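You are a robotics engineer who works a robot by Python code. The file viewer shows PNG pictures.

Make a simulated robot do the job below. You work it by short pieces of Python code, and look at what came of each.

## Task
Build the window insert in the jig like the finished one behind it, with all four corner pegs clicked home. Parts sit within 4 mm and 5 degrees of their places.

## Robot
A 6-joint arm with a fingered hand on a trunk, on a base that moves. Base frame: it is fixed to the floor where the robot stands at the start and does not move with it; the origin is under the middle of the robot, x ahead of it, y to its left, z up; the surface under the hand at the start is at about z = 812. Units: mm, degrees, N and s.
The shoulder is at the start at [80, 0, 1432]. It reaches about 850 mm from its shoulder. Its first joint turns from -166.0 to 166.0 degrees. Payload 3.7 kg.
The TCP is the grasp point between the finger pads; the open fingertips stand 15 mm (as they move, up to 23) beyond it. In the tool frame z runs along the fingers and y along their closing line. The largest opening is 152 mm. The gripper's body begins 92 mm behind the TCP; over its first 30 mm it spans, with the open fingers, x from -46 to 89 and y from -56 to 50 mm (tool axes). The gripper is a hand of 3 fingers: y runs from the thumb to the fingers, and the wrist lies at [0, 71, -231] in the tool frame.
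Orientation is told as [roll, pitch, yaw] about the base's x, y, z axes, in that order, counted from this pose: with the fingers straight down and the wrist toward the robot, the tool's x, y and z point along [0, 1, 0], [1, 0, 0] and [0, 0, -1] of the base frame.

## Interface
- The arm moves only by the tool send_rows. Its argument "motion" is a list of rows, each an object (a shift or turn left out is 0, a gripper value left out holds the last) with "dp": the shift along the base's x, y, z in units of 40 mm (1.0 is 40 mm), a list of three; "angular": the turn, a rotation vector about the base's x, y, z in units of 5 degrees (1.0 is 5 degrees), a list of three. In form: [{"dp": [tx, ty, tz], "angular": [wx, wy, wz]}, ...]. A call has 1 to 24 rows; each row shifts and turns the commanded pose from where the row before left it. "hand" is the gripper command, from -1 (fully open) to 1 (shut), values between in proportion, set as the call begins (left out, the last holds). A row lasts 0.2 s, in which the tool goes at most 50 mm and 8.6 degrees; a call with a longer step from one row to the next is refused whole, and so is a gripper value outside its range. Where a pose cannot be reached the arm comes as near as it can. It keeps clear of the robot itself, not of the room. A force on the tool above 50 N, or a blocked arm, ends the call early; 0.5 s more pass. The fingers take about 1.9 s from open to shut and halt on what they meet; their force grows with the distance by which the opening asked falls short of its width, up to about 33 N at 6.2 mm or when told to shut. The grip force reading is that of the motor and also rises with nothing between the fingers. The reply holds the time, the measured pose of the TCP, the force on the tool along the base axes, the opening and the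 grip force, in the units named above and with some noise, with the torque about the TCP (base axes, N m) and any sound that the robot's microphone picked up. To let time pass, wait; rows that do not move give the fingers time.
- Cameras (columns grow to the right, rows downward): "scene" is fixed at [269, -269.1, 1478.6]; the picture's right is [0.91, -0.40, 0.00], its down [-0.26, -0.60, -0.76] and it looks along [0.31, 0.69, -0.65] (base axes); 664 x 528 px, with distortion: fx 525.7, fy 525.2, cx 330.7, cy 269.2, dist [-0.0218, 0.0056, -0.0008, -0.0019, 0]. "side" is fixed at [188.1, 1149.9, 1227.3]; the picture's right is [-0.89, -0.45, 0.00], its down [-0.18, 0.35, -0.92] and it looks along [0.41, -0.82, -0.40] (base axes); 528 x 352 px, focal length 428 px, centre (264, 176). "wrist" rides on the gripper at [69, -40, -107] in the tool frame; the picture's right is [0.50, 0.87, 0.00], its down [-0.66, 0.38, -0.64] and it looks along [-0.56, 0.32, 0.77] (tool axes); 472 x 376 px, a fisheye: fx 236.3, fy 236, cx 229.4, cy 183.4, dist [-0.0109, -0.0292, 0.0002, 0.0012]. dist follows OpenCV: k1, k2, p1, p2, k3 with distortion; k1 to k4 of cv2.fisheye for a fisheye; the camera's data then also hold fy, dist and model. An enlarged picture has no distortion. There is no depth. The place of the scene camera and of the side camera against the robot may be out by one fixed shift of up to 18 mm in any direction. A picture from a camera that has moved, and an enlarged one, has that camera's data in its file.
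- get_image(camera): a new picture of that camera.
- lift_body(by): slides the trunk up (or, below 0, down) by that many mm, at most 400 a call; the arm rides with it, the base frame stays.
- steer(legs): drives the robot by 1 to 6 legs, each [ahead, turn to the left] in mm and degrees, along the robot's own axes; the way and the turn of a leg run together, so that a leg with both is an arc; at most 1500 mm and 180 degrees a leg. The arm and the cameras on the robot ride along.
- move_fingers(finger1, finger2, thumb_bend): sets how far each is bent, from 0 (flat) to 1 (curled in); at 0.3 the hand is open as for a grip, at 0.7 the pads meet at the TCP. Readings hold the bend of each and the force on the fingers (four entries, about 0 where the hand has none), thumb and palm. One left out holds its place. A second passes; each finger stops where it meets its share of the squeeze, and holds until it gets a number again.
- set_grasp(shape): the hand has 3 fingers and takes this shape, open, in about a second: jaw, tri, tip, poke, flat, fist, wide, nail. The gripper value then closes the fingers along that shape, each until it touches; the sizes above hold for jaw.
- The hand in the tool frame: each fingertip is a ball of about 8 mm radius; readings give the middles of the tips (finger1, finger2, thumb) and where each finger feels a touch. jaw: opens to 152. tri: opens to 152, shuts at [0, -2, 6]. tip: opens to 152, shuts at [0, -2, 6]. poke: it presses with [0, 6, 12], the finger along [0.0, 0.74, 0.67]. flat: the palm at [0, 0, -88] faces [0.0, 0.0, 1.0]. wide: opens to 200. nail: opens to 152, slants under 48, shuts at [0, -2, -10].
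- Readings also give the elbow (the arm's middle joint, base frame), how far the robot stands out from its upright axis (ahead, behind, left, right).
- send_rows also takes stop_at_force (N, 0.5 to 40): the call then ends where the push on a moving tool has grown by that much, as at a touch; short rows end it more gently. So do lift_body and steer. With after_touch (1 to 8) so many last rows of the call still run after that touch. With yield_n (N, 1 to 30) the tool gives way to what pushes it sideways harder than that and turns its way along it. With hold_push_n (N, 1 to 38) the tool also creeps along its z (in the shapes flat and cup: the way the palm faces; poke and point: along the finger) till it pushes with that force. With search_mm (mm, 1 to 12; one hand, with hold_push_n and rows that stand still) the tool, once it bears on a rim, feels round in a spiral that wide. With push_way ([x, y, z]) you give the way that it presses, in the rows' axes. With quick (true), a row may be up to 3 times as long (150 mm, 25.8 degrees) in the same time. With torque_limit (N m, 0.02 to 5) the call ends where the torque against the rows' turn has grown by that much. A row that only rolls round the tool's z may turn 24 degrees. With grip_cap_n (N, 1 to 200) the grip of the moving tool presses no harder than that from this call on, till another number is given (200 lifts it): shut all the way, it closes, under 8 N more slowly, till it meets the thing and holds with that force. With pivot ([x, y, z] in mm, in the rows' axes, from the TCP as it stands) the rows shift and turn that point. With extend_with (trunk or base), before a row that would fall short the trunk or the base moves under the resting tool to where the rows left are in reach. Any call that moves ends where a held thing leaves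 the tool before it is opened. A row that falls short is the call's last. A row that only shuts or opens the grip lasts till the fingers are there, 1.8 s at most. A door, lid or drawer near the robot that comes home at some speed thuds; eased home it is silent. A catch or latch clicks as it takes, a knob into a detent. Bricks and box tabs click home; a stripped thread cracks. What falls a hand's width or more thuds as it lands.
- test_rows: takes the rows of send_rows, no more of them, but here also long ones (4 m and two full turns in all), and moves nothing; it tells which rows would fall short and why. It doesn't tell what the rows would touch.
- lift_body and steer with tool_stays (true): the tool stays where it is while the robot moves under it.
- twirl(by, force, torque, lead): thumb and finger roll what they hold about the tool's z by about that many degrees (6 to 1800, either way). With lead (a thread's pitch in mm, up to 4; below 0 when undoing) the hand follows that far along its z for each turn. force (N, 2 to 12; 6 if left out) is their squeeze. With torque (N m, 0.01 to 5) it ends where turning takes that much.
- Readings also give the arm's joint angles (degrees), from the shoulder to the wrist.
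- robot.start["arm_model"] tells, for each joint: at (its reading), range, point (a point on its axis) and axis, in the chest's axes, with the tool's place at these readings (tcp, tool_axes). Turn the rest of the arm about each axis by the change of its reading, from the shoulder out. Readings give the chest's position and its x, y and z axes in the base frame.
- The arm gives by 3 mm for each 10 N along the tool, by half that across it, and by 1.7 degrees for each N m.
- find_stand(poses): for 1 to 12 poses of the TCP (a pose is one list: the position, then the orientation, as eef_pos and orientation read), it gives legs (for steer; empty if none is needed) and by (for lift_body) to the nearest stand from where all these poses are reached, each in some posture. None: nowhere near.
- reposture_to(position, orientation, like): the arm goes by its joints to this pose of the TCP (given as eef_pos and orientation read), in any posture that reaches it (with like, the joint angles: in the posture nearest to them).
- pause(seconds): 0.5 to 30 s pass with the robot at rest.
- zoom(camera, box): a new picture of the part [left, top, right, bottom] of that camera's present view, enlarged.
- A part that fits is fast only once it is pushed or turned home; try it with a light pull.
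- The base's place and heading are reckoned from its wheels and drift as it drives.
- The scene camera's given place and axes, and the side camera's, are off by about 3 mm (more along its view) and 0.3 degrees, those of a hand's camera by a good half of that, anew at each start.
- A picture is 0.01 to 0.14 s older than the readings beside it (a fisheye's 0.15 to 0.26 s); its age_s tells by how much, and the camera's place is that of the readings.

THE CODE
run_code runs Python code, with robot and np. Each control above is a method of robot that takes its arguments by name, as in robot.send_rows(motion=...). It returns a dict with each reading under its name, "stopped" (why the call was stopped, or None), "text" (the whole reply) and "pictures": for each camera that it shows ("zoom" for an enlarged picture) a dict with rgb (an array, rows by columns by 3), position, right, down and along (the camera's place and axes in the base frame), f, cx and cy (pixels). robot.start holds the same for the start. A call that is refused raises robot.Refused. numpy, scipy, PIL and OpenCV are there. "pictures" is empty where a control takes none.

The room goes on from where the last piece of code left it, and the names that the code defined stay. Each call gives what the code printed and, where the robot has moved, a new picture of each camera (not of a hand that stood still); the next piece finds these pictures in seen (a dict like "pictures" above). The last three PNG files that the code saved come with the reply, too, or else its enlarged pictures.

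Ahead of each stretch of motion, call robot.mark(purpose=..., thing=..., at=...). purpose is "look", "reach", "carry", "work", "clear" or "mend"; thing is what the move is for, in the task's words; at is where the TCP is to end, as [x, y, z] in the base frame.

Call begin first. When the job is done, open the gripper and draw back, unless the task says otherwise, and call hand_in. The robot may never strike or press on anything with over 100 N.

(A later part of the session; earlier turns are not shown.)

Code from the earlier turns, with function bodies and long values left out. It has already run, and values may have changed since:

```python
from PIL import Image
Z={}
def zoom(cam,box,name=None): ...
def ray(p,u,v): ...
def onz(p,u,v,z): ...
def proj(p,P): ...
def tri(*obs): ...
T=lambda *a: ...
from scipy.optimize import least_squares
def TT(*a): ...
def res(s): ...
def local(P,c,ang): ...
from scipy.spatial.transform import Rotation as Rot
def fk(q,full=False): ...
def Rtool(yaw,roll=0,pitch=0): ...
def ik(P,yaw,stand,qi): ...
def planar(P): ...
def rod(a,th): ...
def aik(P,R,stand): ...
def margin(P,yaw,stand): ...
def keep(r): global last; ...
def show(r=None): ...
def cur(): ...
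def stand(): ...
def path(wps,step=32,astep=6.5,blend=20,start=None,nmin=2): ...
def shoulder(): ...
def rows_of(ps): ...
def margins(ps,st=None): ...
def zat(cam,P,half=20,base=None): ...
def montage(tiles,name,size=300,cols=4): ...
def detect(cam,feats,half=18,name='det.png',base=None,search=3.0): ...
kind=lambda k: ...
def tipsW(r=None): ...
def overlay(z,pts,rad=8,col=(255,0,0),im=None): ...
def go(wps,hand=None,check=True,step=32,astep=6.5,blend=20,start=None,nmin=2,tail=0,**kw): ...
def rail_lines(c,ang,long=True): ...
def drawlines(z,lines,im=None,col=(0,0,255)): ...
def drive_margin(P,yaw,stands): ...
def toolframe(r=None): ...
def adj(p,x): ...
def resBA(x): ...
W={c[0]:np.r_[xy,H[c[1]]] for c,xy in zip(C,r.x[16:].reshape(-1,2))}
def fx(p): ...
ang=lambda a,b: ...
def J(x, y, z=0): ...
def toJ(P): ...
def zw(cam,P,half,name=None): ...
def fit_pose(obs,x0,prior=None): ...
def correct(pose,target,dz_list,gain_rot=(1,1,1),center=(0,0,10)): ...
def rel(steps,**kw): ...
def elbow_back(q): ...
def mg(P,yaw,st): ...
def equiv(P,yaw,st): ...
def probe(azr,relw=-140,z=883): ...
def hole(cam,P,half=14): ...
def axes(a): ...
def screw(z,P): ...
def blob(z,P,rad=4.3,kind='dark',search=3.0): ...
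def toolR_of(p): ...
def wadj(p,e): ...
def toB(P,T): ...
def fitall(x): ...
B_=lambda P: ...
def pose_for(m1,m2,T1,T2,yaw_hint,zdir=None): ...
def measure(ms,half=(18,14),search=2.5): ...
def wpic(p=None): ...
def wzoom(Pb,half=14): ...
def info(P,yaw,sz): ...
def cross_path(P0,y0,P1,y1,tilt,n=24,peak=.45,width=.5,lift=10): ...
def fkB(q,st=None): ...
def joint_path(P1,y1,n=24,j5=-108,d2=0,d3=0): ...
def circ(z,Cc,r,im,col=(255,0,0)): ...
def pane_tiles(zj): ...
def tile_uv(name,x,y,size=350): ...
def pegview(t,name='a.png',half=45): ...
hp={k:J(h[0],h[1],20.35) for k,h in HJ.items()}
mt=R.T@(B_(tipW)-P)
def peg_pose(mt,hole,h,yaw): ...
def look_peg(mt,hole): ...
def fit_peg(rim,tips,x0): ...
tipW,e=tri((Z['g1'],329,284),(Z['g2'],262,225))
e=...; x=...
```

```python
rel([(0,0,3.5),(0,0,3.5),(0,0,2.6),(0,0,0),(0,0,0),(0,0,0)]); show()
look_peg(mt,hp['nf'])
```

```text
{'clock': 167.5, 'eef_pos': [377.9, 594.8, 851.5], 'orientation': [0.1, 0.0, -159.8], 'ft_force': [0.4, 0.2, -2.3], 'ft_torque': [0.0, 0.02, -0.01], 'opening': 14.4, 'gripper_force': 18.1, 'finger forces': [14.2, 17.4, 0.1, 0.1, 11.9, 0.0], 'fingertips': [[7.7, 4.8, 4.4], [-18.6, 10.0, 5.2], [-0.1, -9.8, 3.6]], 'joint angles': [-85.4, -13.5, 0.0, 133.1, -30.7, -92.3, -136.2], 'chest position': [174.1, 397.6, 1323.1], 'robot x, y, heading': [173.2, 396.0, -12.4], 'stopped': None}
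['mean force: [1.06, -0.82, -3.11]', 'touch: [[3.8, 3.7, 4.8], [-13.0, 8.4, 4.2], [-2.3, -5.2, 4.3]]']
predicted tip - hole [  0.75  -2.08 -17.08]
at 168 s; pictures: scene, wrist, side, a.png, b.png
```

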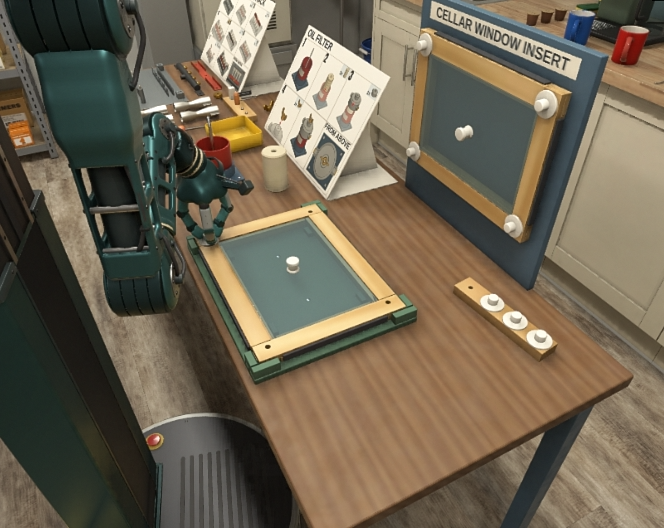

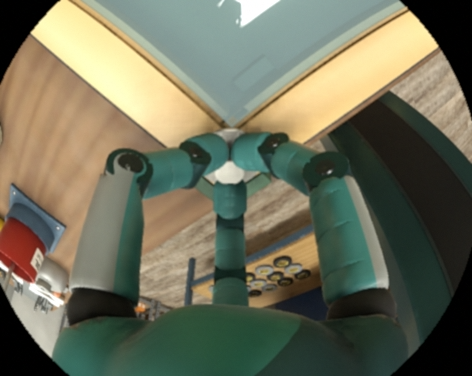

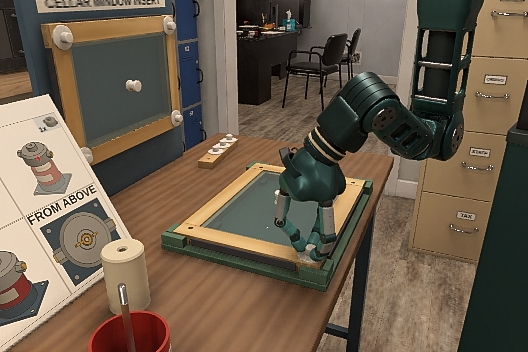

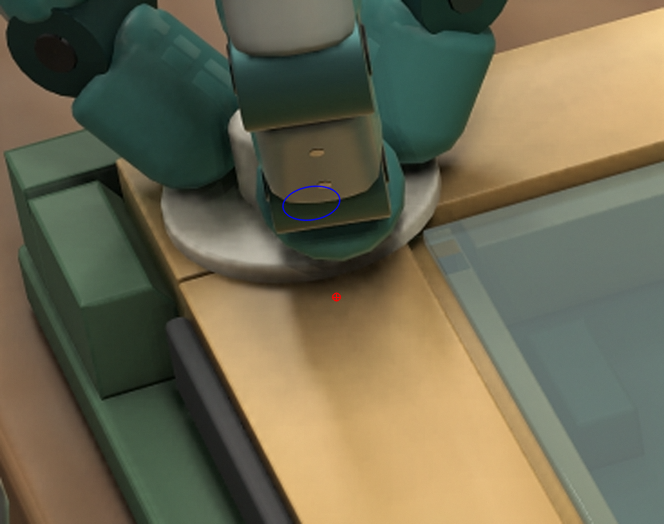

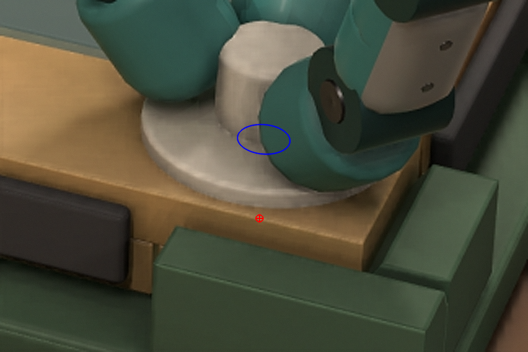

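```python
P,R=toolframe(); z=wzoom(P+R@np.array([-5.2,3.3,8]),42); im=z['rgb'].copy()
im=circ(z,P+R@np.array([-5.2,3.3,2]),9,im); im=circ(z,P+R@np.array([-5.2,3.3,15.5]),20.5,im,(0,0,255))
Image.fromarray(im).resize((944,944),Image.BICUBIC).save('b.png')
robot.mark(purpose='clear',thing='first peg',at=[float(P[0]),float(P[1]),886])
rel([(0,0,-0.8),(0,0,0),(0,0,0),(0,0,0),(0,0,8),(0,0,16),(0,0,14)],hand=0.55); show()
t=B_(W['p2'])+[0.5,-2,0]
robot.mark(purpose='reach',thing='second peg',at=[float(t[0]),float(t[1]),838.5])
P,O=cur()
w=[((P[0]+60,P[1]-50,893),191),((t[0]-25,t[1]+20,888),134),((t[0],t[1],862),131)]
print(margins(path(w,step=34,blend=25)))
go(w,step=34,blend=25,hand=0.6); show()
Z['wp']=pegview(t)
```

```text
{'clock': 170.2, 'eef_pos': [376.0, 595.7, 886.7], 'orientation': [0.1, 0.1, -159.8], 'ft_force': [-0.1, 0.1, 1.1], 'ft_torque': [0.0, 0.01, 0.02], 'opening': 33.3, 'gripper_force': 0.0, 'finger forces': [0.1, 0.0, 0.0, 0.1, 0.1, 0.0], 'fingertips': [[22.2, 12.9, 6.1], [-22.0, 11.5, 5.7], [-0.3, -25.0, 6.8]], 'joint angles': [-86.2, -10.2, 0.0, 139.1, -31.7, -100.4, -140.5], 'chest position': [173.9, 397.6, 1323.1], 'robot x, y, heading': [173.2, 395.9, -12.4], 'stopped': None}
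[ 8.  8.  6.  6.  6.  8. 10. 12. 12. 11. 12. 13. 14. 16. 18. 22. 25. 29. 32.]
{'clock': 174.3, 'eef_pos': [787.5, 226.9, 866.7], 'orientation': [0.1, -0.1, 131.0], 'ft_force': [0.4, 0.3, -1.2], 'ft_torque': [0.03, -0.04, 0.01], 'opening': 29.8, 'gripper_force': 0.1, 'finger forces': [0.0, 0.0, 0.0, 0.1, 0.0, 0.0], 'fingertips': [[20.5, 11.5, 6.4], [-20.0, 12.0, 6.3], [0.6, -23.6, 6.1]], 'joint angles': [-1.1, 37.6, 0.0, 65.0, -24.5, -70.8, -141.0], 'chest position': [174.0, 397.4, 1323.1], 'robot x, y, heading': [173.2, 396.0, -12.4], 'stopped': None}
at 174 s; pictures: scene, wrist, side, b.png, a.png
```

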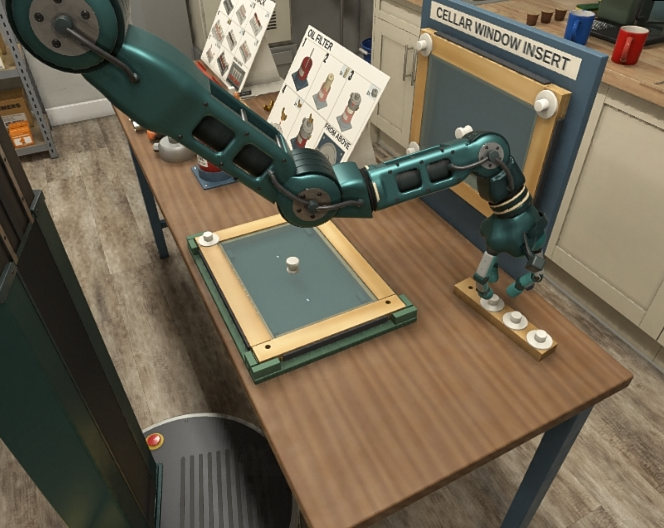

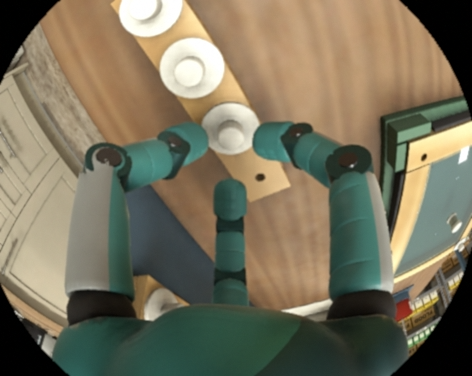

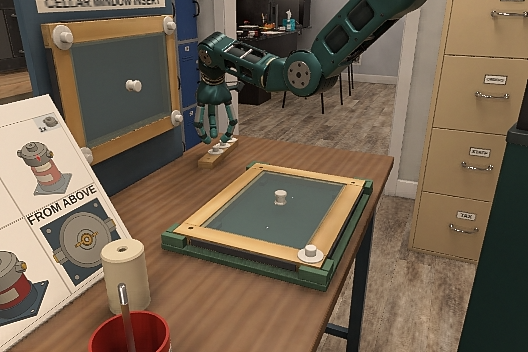

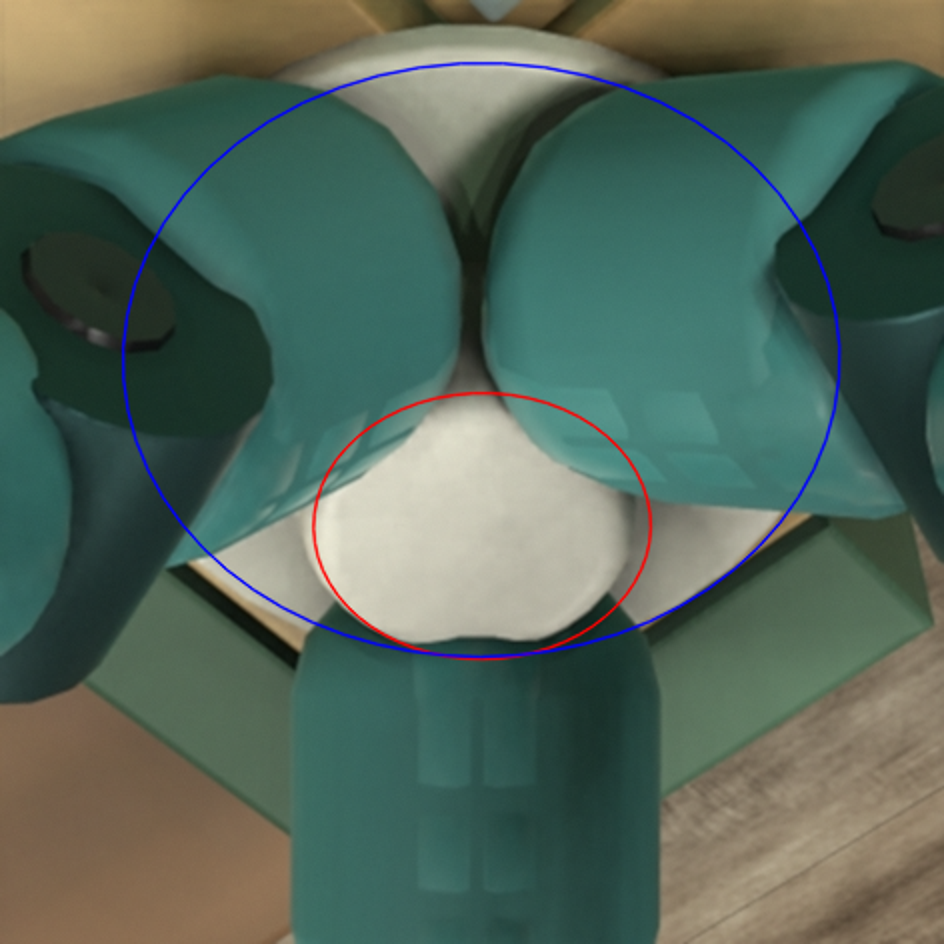

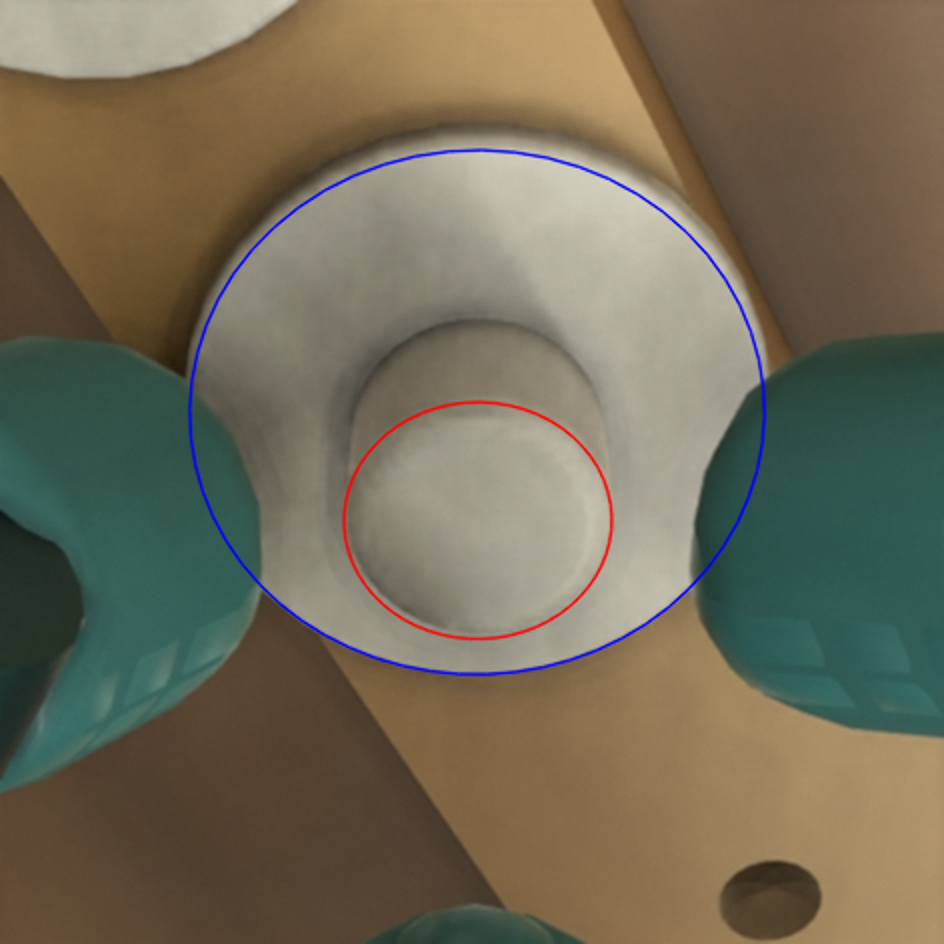

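```python
k=t+[-0.5,0.3,0]; print(k)
go([((k[0],k[1],853),131),((k[0],k[1],838.8),131)],step=5,blend=3,stop_at_force=4); show()
keep(robot.send_rows(motion=[{'dp':[0,0,0]}]*8,hand=1,grip_cap_n=18)); show()
```

```text
[786.38 226.94 836.92]
{'clock': 176.0, 'eef_pos': [786.7, 226.8, 838.4], 'orientation': [-0.1, 0.2, 130.9], 'ft_force': [0.7, 1.2, 3.3], 'ft_torque': [0.08, -0.05, 0.01], 'opening': 30.1, 'gripper_force': 0.0, 'finger forces': [0.0, 3.2, 0.0, 0.1, 0.0, 0.0], 'fingertips': [[20.5, 11.5, 6.4], [-20.0, 12.0, 6.3], [0.6, -23.6, 6.1]], 'joint angles': [-1.0, 37.1, 0.0, 59.9, -25.4, -65.5, -138.4], 'chest position': [174.8, 397.6, 1323.5], 'robot x, y, heading': [173.2, 396.0, -12.4], 'stopped': None}
['touch: [-, [-18.3, 11.0, 14.5], -]']
{'clock': 178.2, 'eef_pos': [786.1, 225.5, 837.6], 'orientation': [0.0, 0.1, 130.9], 'ft_force': [-0.3, 0.7, 0.2], 'ft_torque': [-0.01, 0.03, -0.02], 'opening': 21.1, 'gripper_force': 12.8, 'finger forces': [8.7, 9.9, 0.0, 0.0, 10.2, 0.0], 'fingertips': [[13.2, 7.3, 4.0], [-9.7, 6.0, 4.1], [-0.5, -14.5, 4.0]], 'joint angles': [-1.0, 37.0, 0.0, 59.8, -25.5, -65.4, -138.4], 'chest position': [175.1, 397.6, 1323.4], 'robot x, y, heading': [173.2, 396.0, -12.4], 'stopped': None}
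['mean force: [0.17, 0.52, 1.75]', 'touch: [[10.1, 5.1, 3.0], [-5.3, 3.1, 3.7], [0.7, -9.4, 4.5]]']
at 178 s; pictures: scene, wrist, side
```

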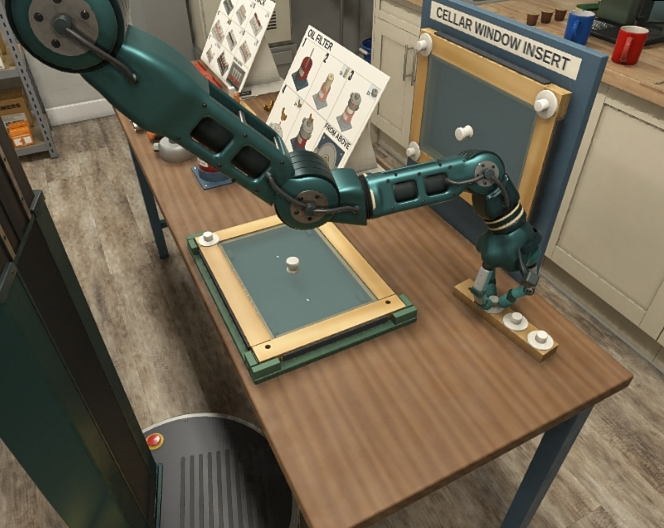

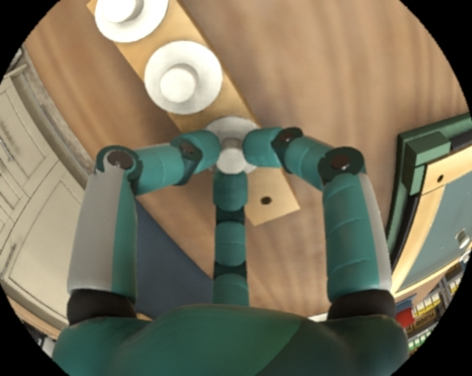

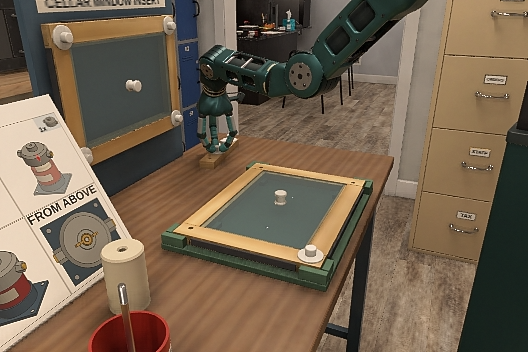

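```python
tt=B_(hp['ff']); robot.mark(purpose='carry',thing='second peg',at=[float(tt[0]),float(tt[1]),850])
rel([(0,0,4),(0,0,7),(0,0,9),(0,0,10),(0,0,8),(0,0,4)]); show()
P,R=toolframe(); X=P+R@np.array([1.5,0,20]); X=X-(B_(X)-X)
a=zw('scene',X,26,'g1'); b=zw('side',X,18,'g2')
Image.fromarray(overlay(a,[X],rad=1)).save('a.png'); Image.fromarray(overlay(b,[X],rad=1)).save('b.png')
```

```text
{'clock': 179.8, 'eef_pos': [786.3, 225.9, 877.5], 'orientation': [-0.1, 0.2, 130.9], 'ft_force': [0.5, -0.7, 0.2], 'ft_torque': [0.0, -0.03, 0.0], 'opening': 20.6, 'gripper_force': 13.7, 'finger forces': [8.5, 9.4, 0.1, 0.0, 9.3, 0.1], 'fingertips': [[13.2, 7.3, 4.0], [-9.7, 6.0, 4.1], [-0.5, -14.5, 4.0]], 'joint angles': [-1.0, 37.6, 0.0, 67.5, -24.1, -72.8, -142.1], 'chest position': [175.3, 397.5, 1323.4], 'robot x, y, heading': [173.2, 396.0, -12.4], 'stopped': None}
['touch: [[9.4, 5.0, 3.8], [-5.3, 2.3, 4.6], [1.0, -10.1, 4.7]]']
at 180 s; pictures: scene, wrist, side, a.png, b.png
```

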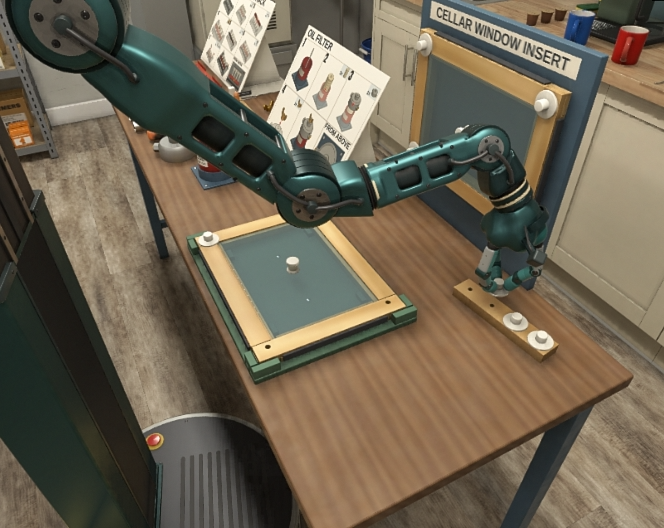

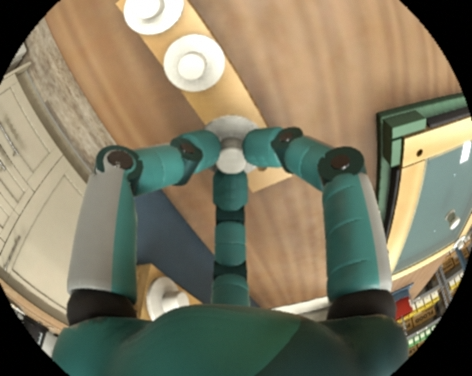

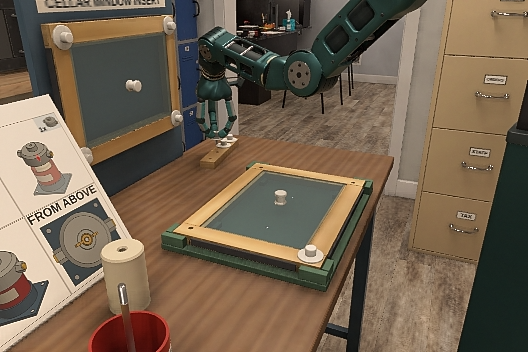

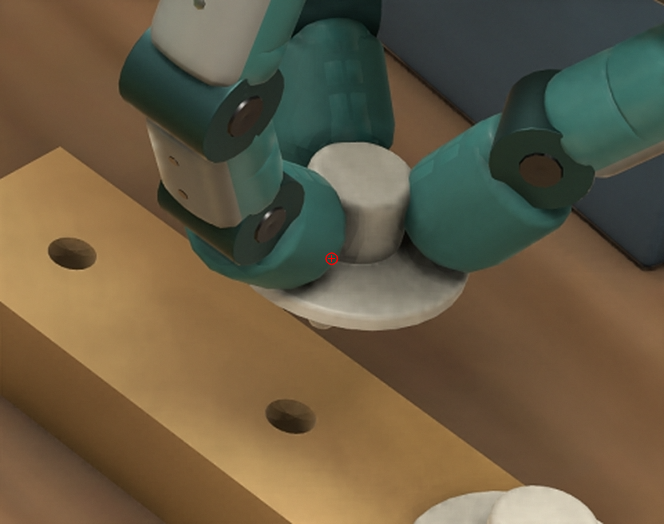

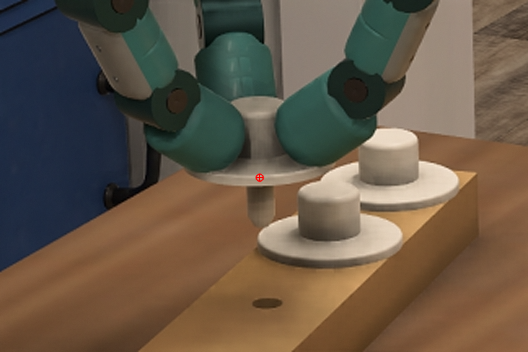

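```python
tipW,e=tri((Z['g1'],321,322),(Z['g2'],261,222)); topW,e2=tri((Z['g1'],358,169),(Z['g2'],259,107)); print(tipW-topW,e,e2)
x,e=fit_peg([(Z['g1'],[(252,289),(280,309),(330,326),(380,330),(430,319),(457,300),(467,280)],0.6),(Z['g2'],[(187,170),(205,180),(260,186),(310,181),(330,173)],0.5)],[(Z['g1'],321,322),(Z['g2'],261,222)],tipW+[0,0,17])
print(x[:3]-tipW,x[3:],e)
ff=[hole(c,hp['ff']) for c in('scene','side')]; print([None if o is None else toJ(onz(*o,hp['ff'][2])) for o in ff])
```

```text
[  0.76  -0.74 -34.34] [0.4, 0.4] [0.55, 0.55]
[-0.04 -0.31 16.92] [ 0.65 -1.04 17.16] 0.42221079516119175
[None, array([112.17, 157.83,  20.35])]
at 180 s; pictures: 354_zoom.png, 355_zoom.png
```

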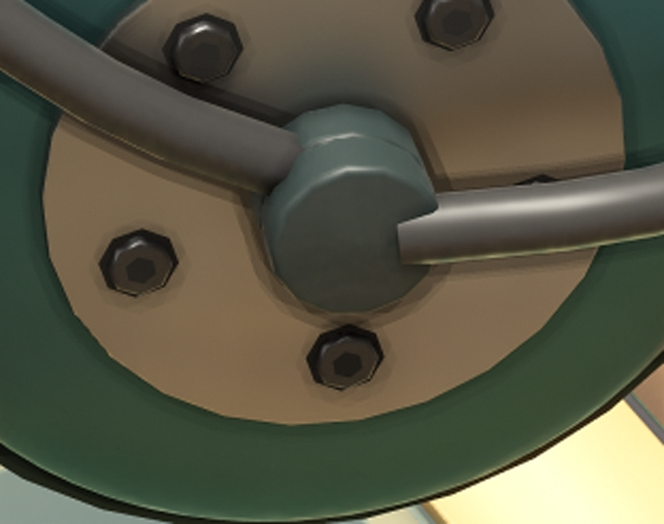

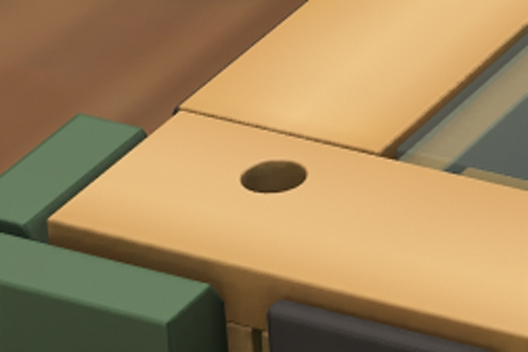

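```python
hp['ff']=J(112.2,157.8,20.35)
P,R=toolframe(); mt=R.T@(B_(tipW)-P); print(mt)
yw=165; tg=peg_pose(mt,hp['ff'],6,yw)+[0,-1.5,0]; print(tg)
w=[((P[0]-22,P[1]+35,892),134),((tg[0]+12,tg[1]-25,890),yw-2),(tg,yw)]
print(margins(path(w,step=32,blend=20)))
go(w,step=32,blend=20); show()
look_peg(mt,hp['ff'])
```

```text
[ 1.93 -1.26 33.84]
[597.11 613.31 872.27]
[30. 29. 27. 27. 26. 26. 27. 25. 24. 22. 21. 20. 19. 19. 20. 21.]
{'clock': 183.3, 'eef_pos': [598.9, 614.7, 872.8], 'orientation': [-0.1, 0.0, 165.2], 'ft_force': [0.1, 0.5, -0.1], 'ft_torque': [0.04, 0.0, 0.0], 'opening': 20.3, 'gripper_force': 12.2, 'finger forces': [8.9, 9.2, 0.0, 0.0, 9.3, 0.1], 'fingertips': [[13.2, 7.3, 4.0], [-9.7, 6.0, 4.1], [-0.5, -14.5, 4.0]], 'joint angles': [-55.0, 16.2, 0.0, 103.1, -32.8, -94.0, -132.5], 'chest position': [175.1, 397.4, 1323.4], 'robot x, y, heading': [173.2, 396.0, -12.4], 'stopped': None}
['touch: [[9.6, 3.7, 4.1], [-5.0, 3.4, 4.9], [1.1, -9.5, 5.2]]']
predicted tip - hole [ 1.8  -0.08  6.53]
at 183 s; pictures: scene, wrist, side, a.png, b.png
```

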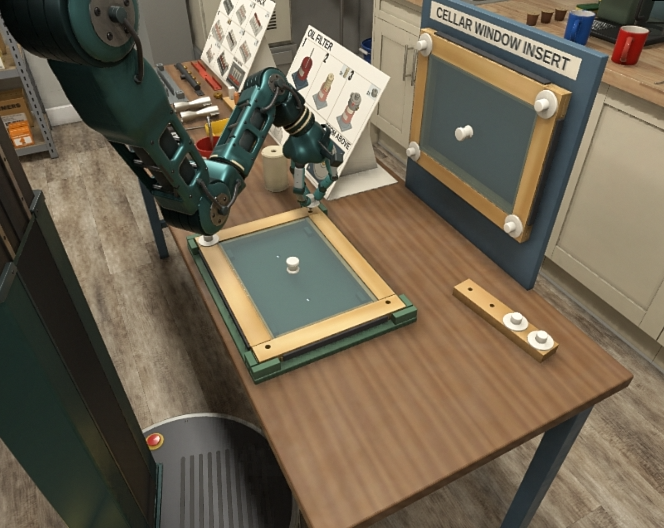

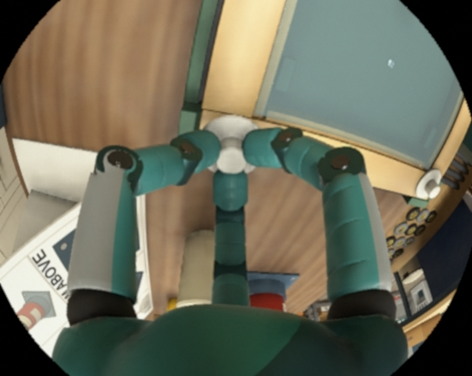

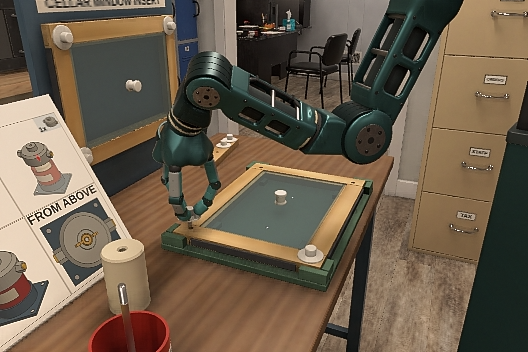

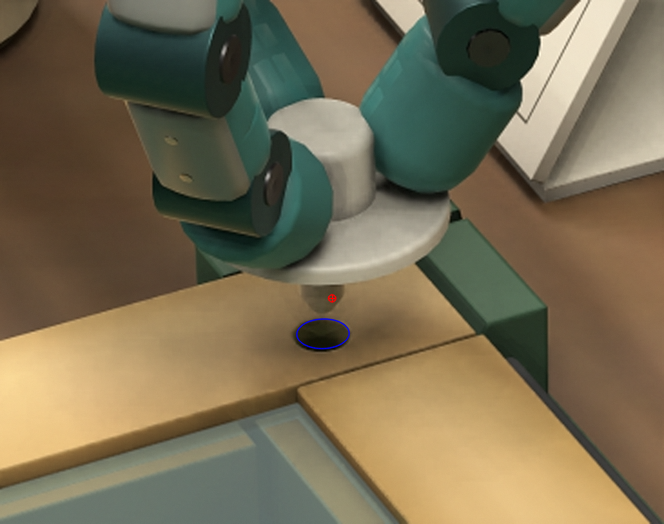

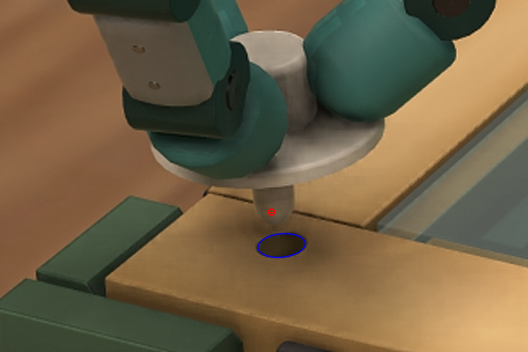

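```python
tipW,e=tri((Z['g1'],323,306),(Z['g2'],275,224)); hW,e2=tri((Z['g1'],322,335),(Z['g2'],281,245)); d=tipW-hW; print(d,e,toJ(hW),e2)
assert np.abs(d[:2]).max()<3
rel([(-d[0],-d[1],-1.5),(0,0,-2)]+[(0,0,-3)]*5+[(0,0,-2)]*2,stop_at_force=8); show()
look_peg(mt,hp['ff'])
```

```text
[0.54 0.84 4.87] [0.08, 0.08] [112.14 157.75  20.21] [0.13, 0.13]
{'clock': 185.6, 'eef_pos': [597.4, 613.1, 853.8], 'orientation': [-0.5, 0.2, 165.2], 'ft_force': [-0.4, 1.5, 6.4], 'ft_torque': [0.03, 0.0, 0.0], 'opening': 21.1, 'gripper_force': 18.2, 'finger forces': [14.7, 16.0, 0.1, 0.1, 17.0, 0.0], 'fingertips': [[13.2, 7.3, 4.0], [-9.7, 6.0, 4.1], [-0.5, -14.5, 4.0]], 'joint angles': [-54.8, 14.9, 0.0, 100.8, -32.6, -90.6, -130.5], 'chest position': [173.1, 397.6, 1323.6], 'robot x, y, heading': [173.2, 396.0, -12.4], 'stopped': None}
['touch: [[10.5, 4.9, 4.2], [-4.1, 4.0, 5.6], [0.6, -11.2, 4.6]]']
predicted tip - hole [  0.48  -1.49 -12.48]
at 186 s; pictures: scene, wrist, side, a.png, b.png
```

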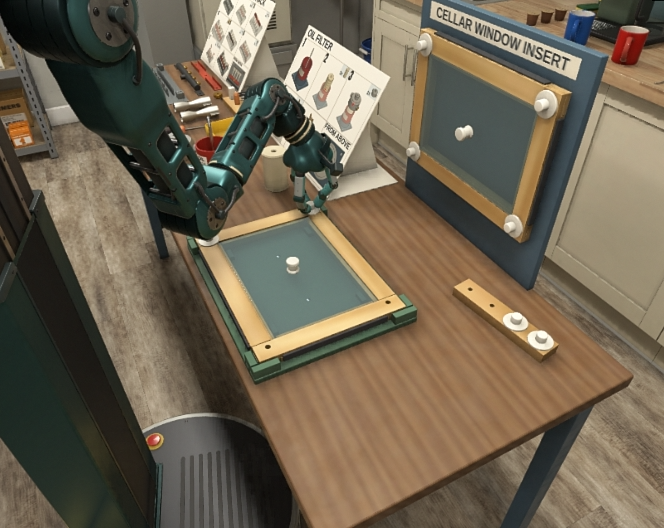

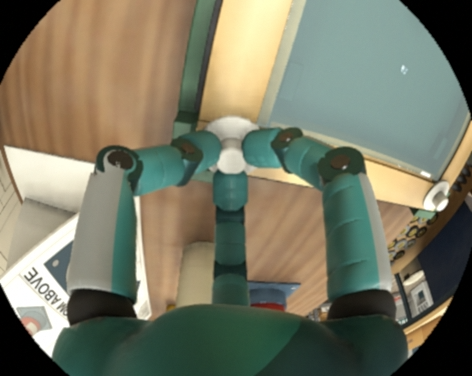

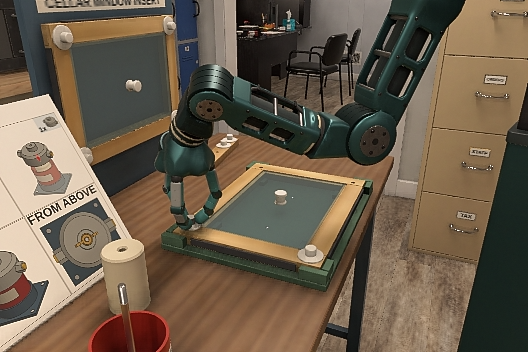

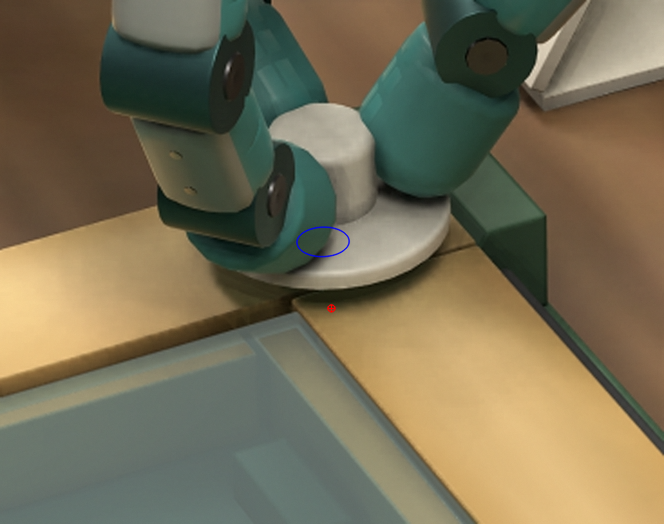

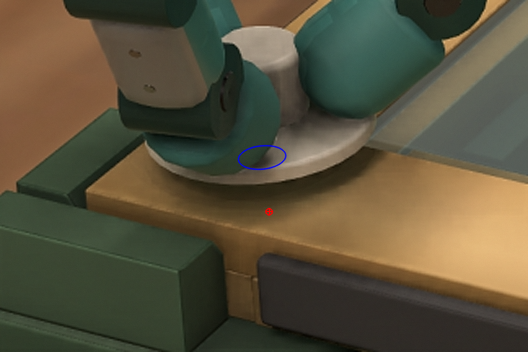

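```python
robot.mark(purpose='work',thing='second peg',at=[597.4,613.1,850])
rel([(0,0,-1.5)]*7,stop_at_force=24); show()
look_peg(mt,hp['ff'])
```

```text
{'clock': 187.5, 'eef_pos': [597.0, 612.7, 850.0], 'orientation': [-0.5, 0.5, 164.9], 'ft_force': [-2.7, -0.2, 15.8], 'ft_torque': [-0.07, -0.07, -0.02], 'opening': 20.8, 'gripper_force': 17.8, 'finger forces': [16.1, 18.4, 0.0, 0.0, 24.2, 0.0], 'fingertips': [[13.2, 7.3, 4.0], [-9.7, 6.0, 4.1], [-0.5, -14.5, 4.0]], 'joint angles': [-55.0, 14.5, 0.0, 99.8, -32.8, -89.3, -129.6], 'chest position': [173.5, 396.4, 1323.5], 'robot x, y, heading': [173.2, 396.0, -12.4], 'stopped': None}
['touch: [[10.1, 5.7, 4.4], [-5.8, 3.4, 6.0], [2.2, -11.6, 7.6]]', 'heard: snap']
predicted tip - hole [  0.25  -1.94 -16.27]
at 187 s; pictures: scene, wrist, side, a.png, b.png
```

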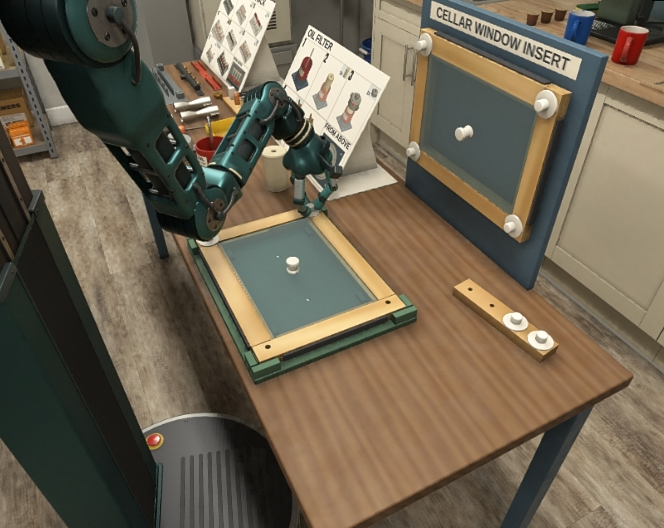

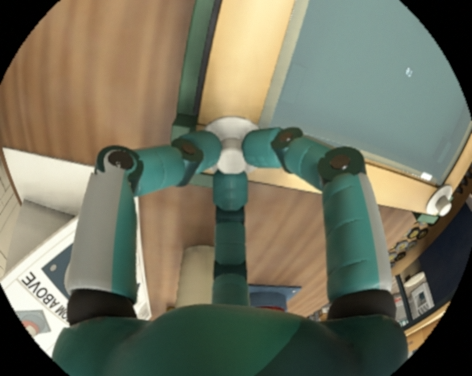

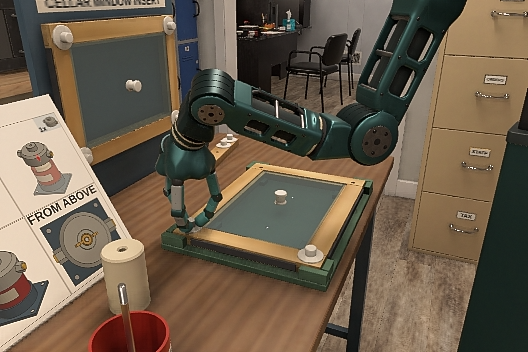

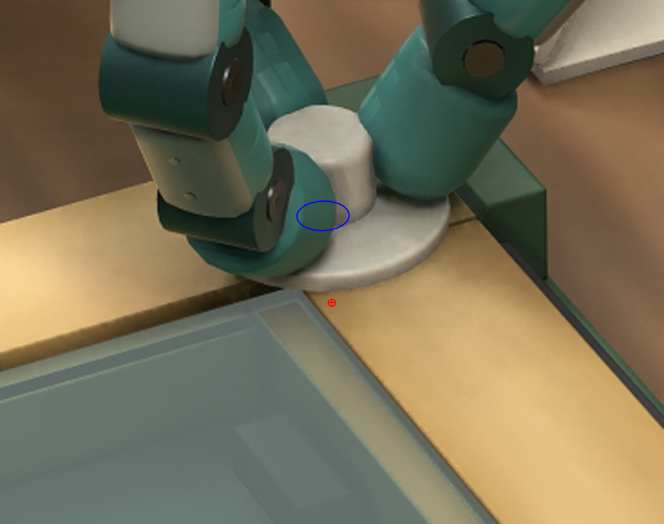

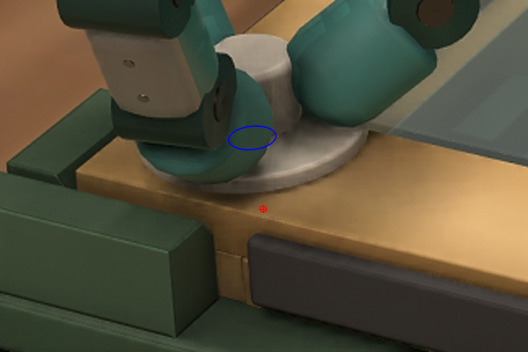

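```python
rel([(0,0,3.5),(0,0,3.3),(0,0,2.4),(0,0,0),(0,0,0),(0,0,0)]); show()
a=zw('scene',(W['p3']+W['p4'])/2-[0,0,8],30,'g1'); b=zw('side',(W['p3']+W['p4'])/2-[0,0,8],14,'g2')
for z,n in((a,'a.png'),(b,'b.png')):
    im=z['rgb'].copy()
    for k in('p3','p4'): im=circ(z,W[k]-[0,0,1],9,im)
    Image.fromarray(im).save(n)
```

```text
{'clock': 189.2, 'eef_pos': [598.0, 613.5, 850.2], 'orientation': [-0.2, 0.1, 165.0], 'ft_force': [-1.5, 2.4, -2.1], 'ft_torque': [0.03, 0.03, 0.0], 'opening': 20.8, 'gripper_force': 17.8, 'finger forces': [13.0, 13.5, 0.0, 0.0, 14.7, 0.0], 'fingertips': [[13.2, 7.3, 4.0], [-9.7, 6.0, 4.1], [-0.5, -14.5, 4.0]], 'joint angles': [-54.7, 14.7, 0.0, 100.1, -32.5, -90.1, -130.2], 'chest position': [174.2, 397.2, 1323.4], 'robot x, y, heading': [173.2, 396.0, -12.4], 'stopped': None}
['mean force: [-0.56, 2.0, -2.16]', 'touch: [[9.9, 4.6, 3.8], [-4.6, 2.7, 4.8], [1.4, -10.6, 4.1]]']
at 189 s; pictures: scene, wrist, side, a.png, b.png
```

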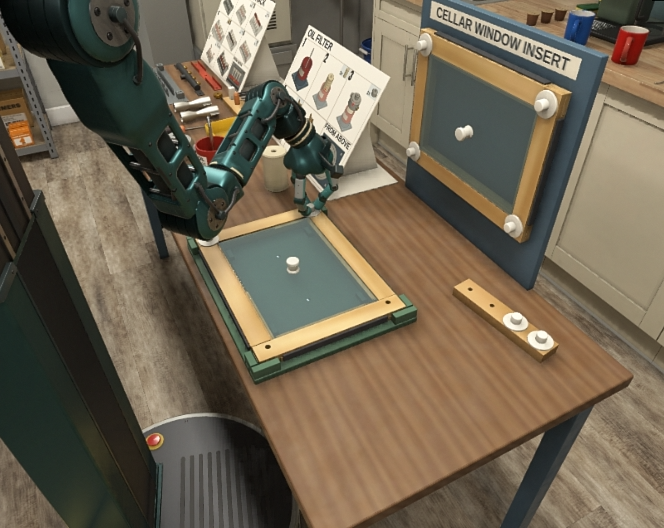

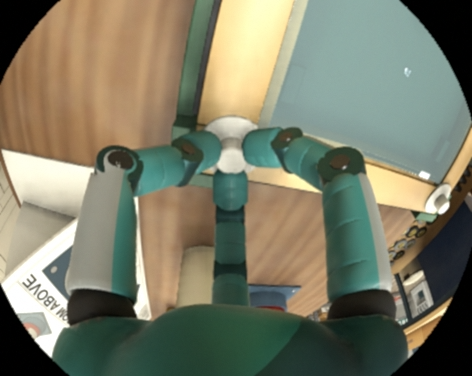

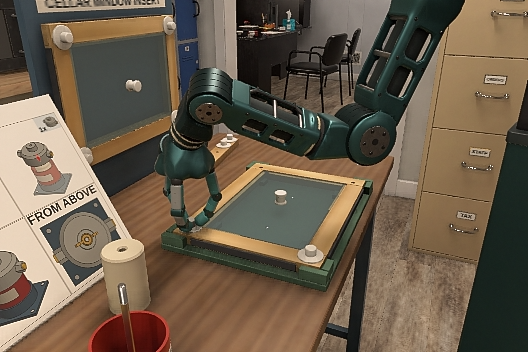

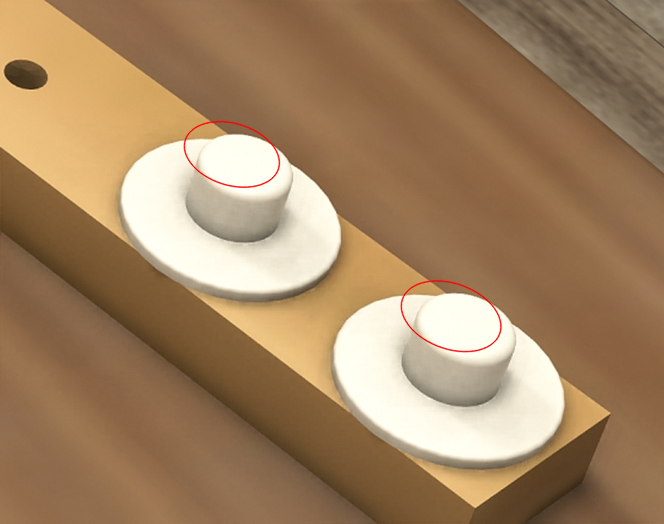

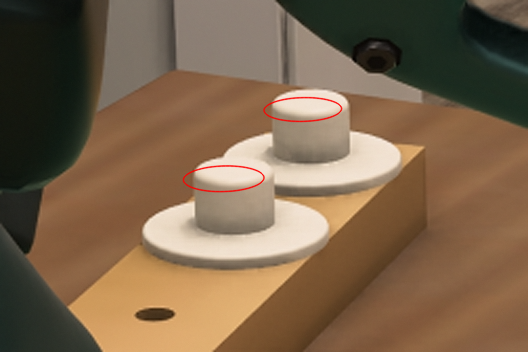

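```python
for k,(ua,ub) in {'p3':((245,166),(234,172)),'p4':((466,327),(311,103))}.items():
    X,e=tri((Z['g1'],)+ua,(Z['g2'],)+ub); X[2]=840.44; print(k,X-W[k],e); W[k]=X
P,O=cur()
robot.mark(purpose='clear',thing='second peg',at=[float(P[0]),float(P[1]),886])
rel([(0,0,-0.6),(0,0,0),(0,0,0),(0,0,0),(0,0,8),(0,0,16),(0,0,14)],hand=0.55); show()
t=B_(W['p3'])+[0.5,-1.5,0]
robot.mark(purpose='reach',thing='third peg',at=[float(t[0]),float(t[1]),839])
P,O=cur()
w=[((t[0]-18,t[1]+30,888),131),((t[0],t[1],862),128)]
print(margins(path(w,step=34,blend=25)))
go(w,step=34,blend=25,hand=0.6); show()
Z['wp']=pegview(t)
```

```text
p3 [-0.18 -4.12 -0.  ] [0.14, 0.14]
p4 [ 0.09 -3.85 -0.  ] [0.18, 0.18]
{'clock': 191.8, 'eef_pos': [597.4, 611.7, 886.8], 'orientation': [-0.3, 0.2, 165.0], 'ft_force': [0.0, -0.1, -0.8], 'ft_torque': [0.02, -0.02, 0.04], 'opening': 35.4, 'gripper_force': 0.1, 'finger forces': [0.0, 0.1, 0.0, 0.1, 0.0, 0.1], 'fingertips': [[23.7, 12.4, 5.9], [-21.9, 13.0, 6.0], [1.1, -24.7, 5.8]], 'joint angles': [-54.7, 16.7, 0.0, 105.8, -32.8, -96.4, -134.3], 'chest position': [174.9, 396.9, 1323.1], 'robot x, y, heading': [173.2, 396.0, -12.4], 'stopped': None}
[19. 19. 19. 20. 21. 22. 23. 25. 26. 25. 25. 24. 25. 25. 26. 29. 32.]
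{'clock': 195.5, 'eef_pos': [797.0, 172.0, 863.8], 'orientation': [0.2, -0.7, 128.2], 'ft_force': [-0.1, -0.4, 0.8], 'ft_torque': [0.04, 0.06, -0.01], 'opening': 31.5, 'gripper_force': 0.0, 'finger forces': [0.0, 0.1, 0.0, 0.0, 0.0, 0.1], 'fingertips': [[20.3, 12.6, 6.1], [-20.0, 11.8, 6.0], [0.5, -24.1, 5.8]], 'joint angles': [4.3, 43.8, 0.0, 52.2, -23.9, -64.2, -140.9], 'chest position': [175.1, 396.8, 1323.1], 'robot x, y, heading': [173.2, 396.0, -12.4], 'stopped': None}
at 195 s; pictures: scene, wrist, side, a.png
```

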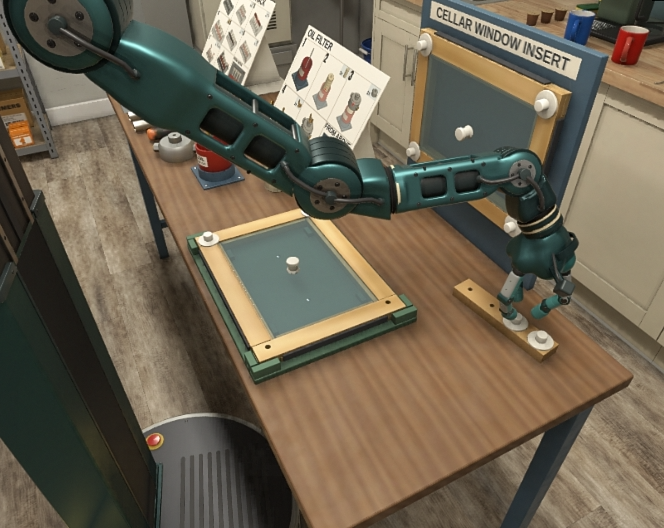

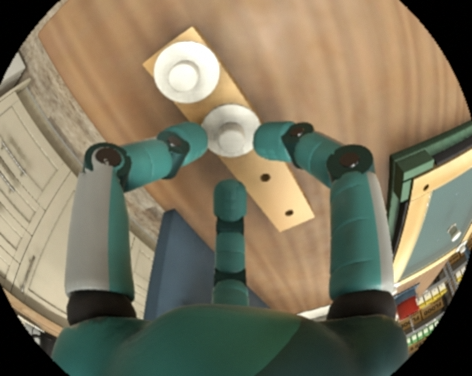

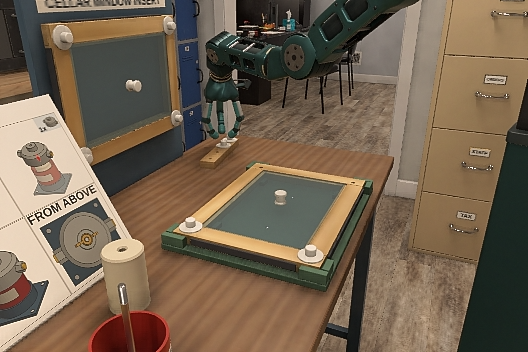

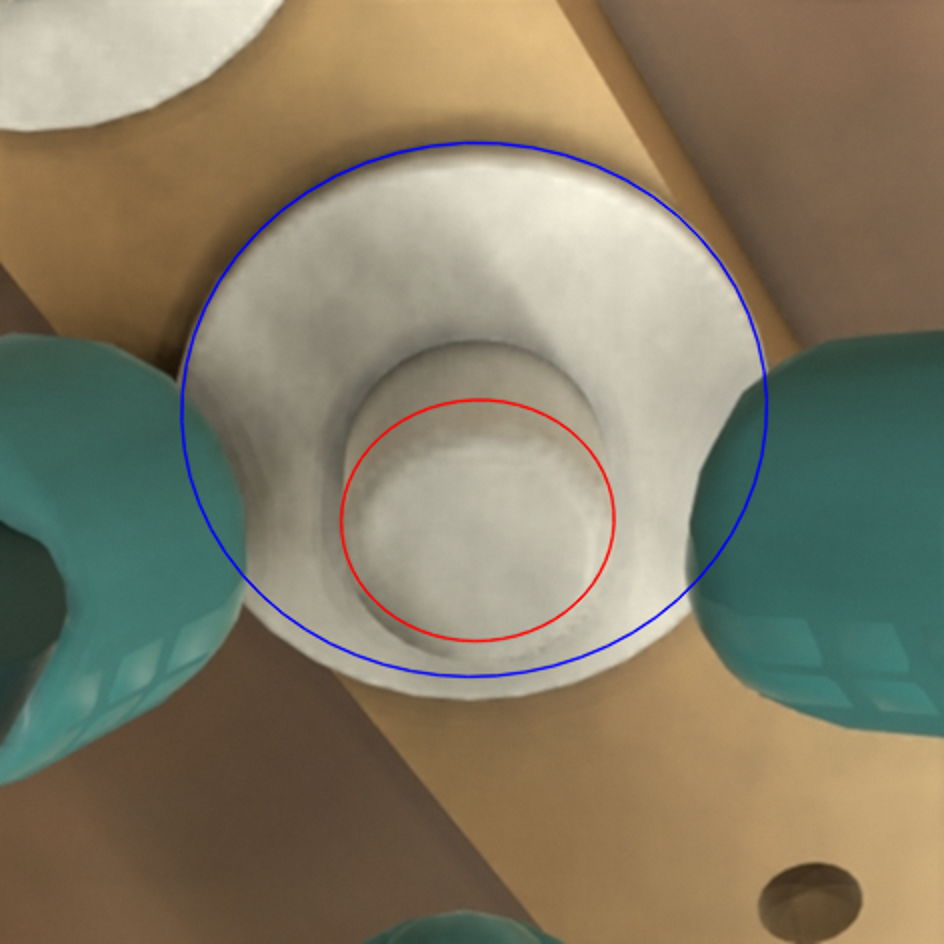

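```python
k=t+[0.3,1.3,0]; print(k)
go([((k[0],k[1],853),128),((k[0],k[1],839.2),128)],step=5,blend=3,stop_at_force=4); show()
keep(robot.send_rows(motion=[{'dp':[0,0,0]}]*8,hand=1,grip_cap_n=18)); show()
```

```text
[795.82 173.29 836.92]
{'clock': 197.2, 'eef_pos': [795.3, 173.0, 837.5], 'orientation': [0.1, 0.6, 127.7], 'ft_force': [0.5, 0.2, -0.7], 'ft_torque': [0.01, 0.04, 0.02], 'opening': 31.5, 'gripper_force': 0.1, 'finger forces': [0.1, 0.0, 0.0, 0.1, 0.0, 0.1], 'fingertips': [[20.3, 12.6, 6.1], [-20.0, 11.8, 6.0], [0.5, -24.1, 5.8]], 'joint angles': [4.0, 42.7, 0.0, 48.7, -26.3, -59.4, -137.3], 'chest position': [175.0, 396.8, 1323.1], 'robot x, y, heading': [173.2, 396.0, -12.4], 'stopped': None}
{'clock': 199.5, 'eef_pos': [795.2, 173.1, 838.0], 'orientation': [0.1, 0.5, 127.6], 'ft_force': [-0.4, -0.2, 1.0], 'ft_torque': [0.02, 0.01, 0.01], 'opening': 24.7, 'gripper_force': 17.5, 'finger forces': [16.0, 16.2, 0.0, 0.1, 14.7, 0.0], 'fingertips': [[19.3, 10.9, 7.2], [-19.3, 11.3, 5.9], [0.0, -18.7, 6.0]], 'joint angles': [4.0, 42.6, 0.0, 48.8, -26.2, -59.5, -137.4], 'chest position': [174.8, 396.9, 1323.1], 'robot x, y, heading': [173.2, 396.0, -12.4], 'stopped': None}
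['mean force: [-0.19, -0.01, 0.82]', 'touch: [[19.7, 10.7, 16.3], [-19.1, 9.9, 16.2], [-0.4, -20.0, 15.1]]']
at 200 s; pictures: scene, wrist, side
```

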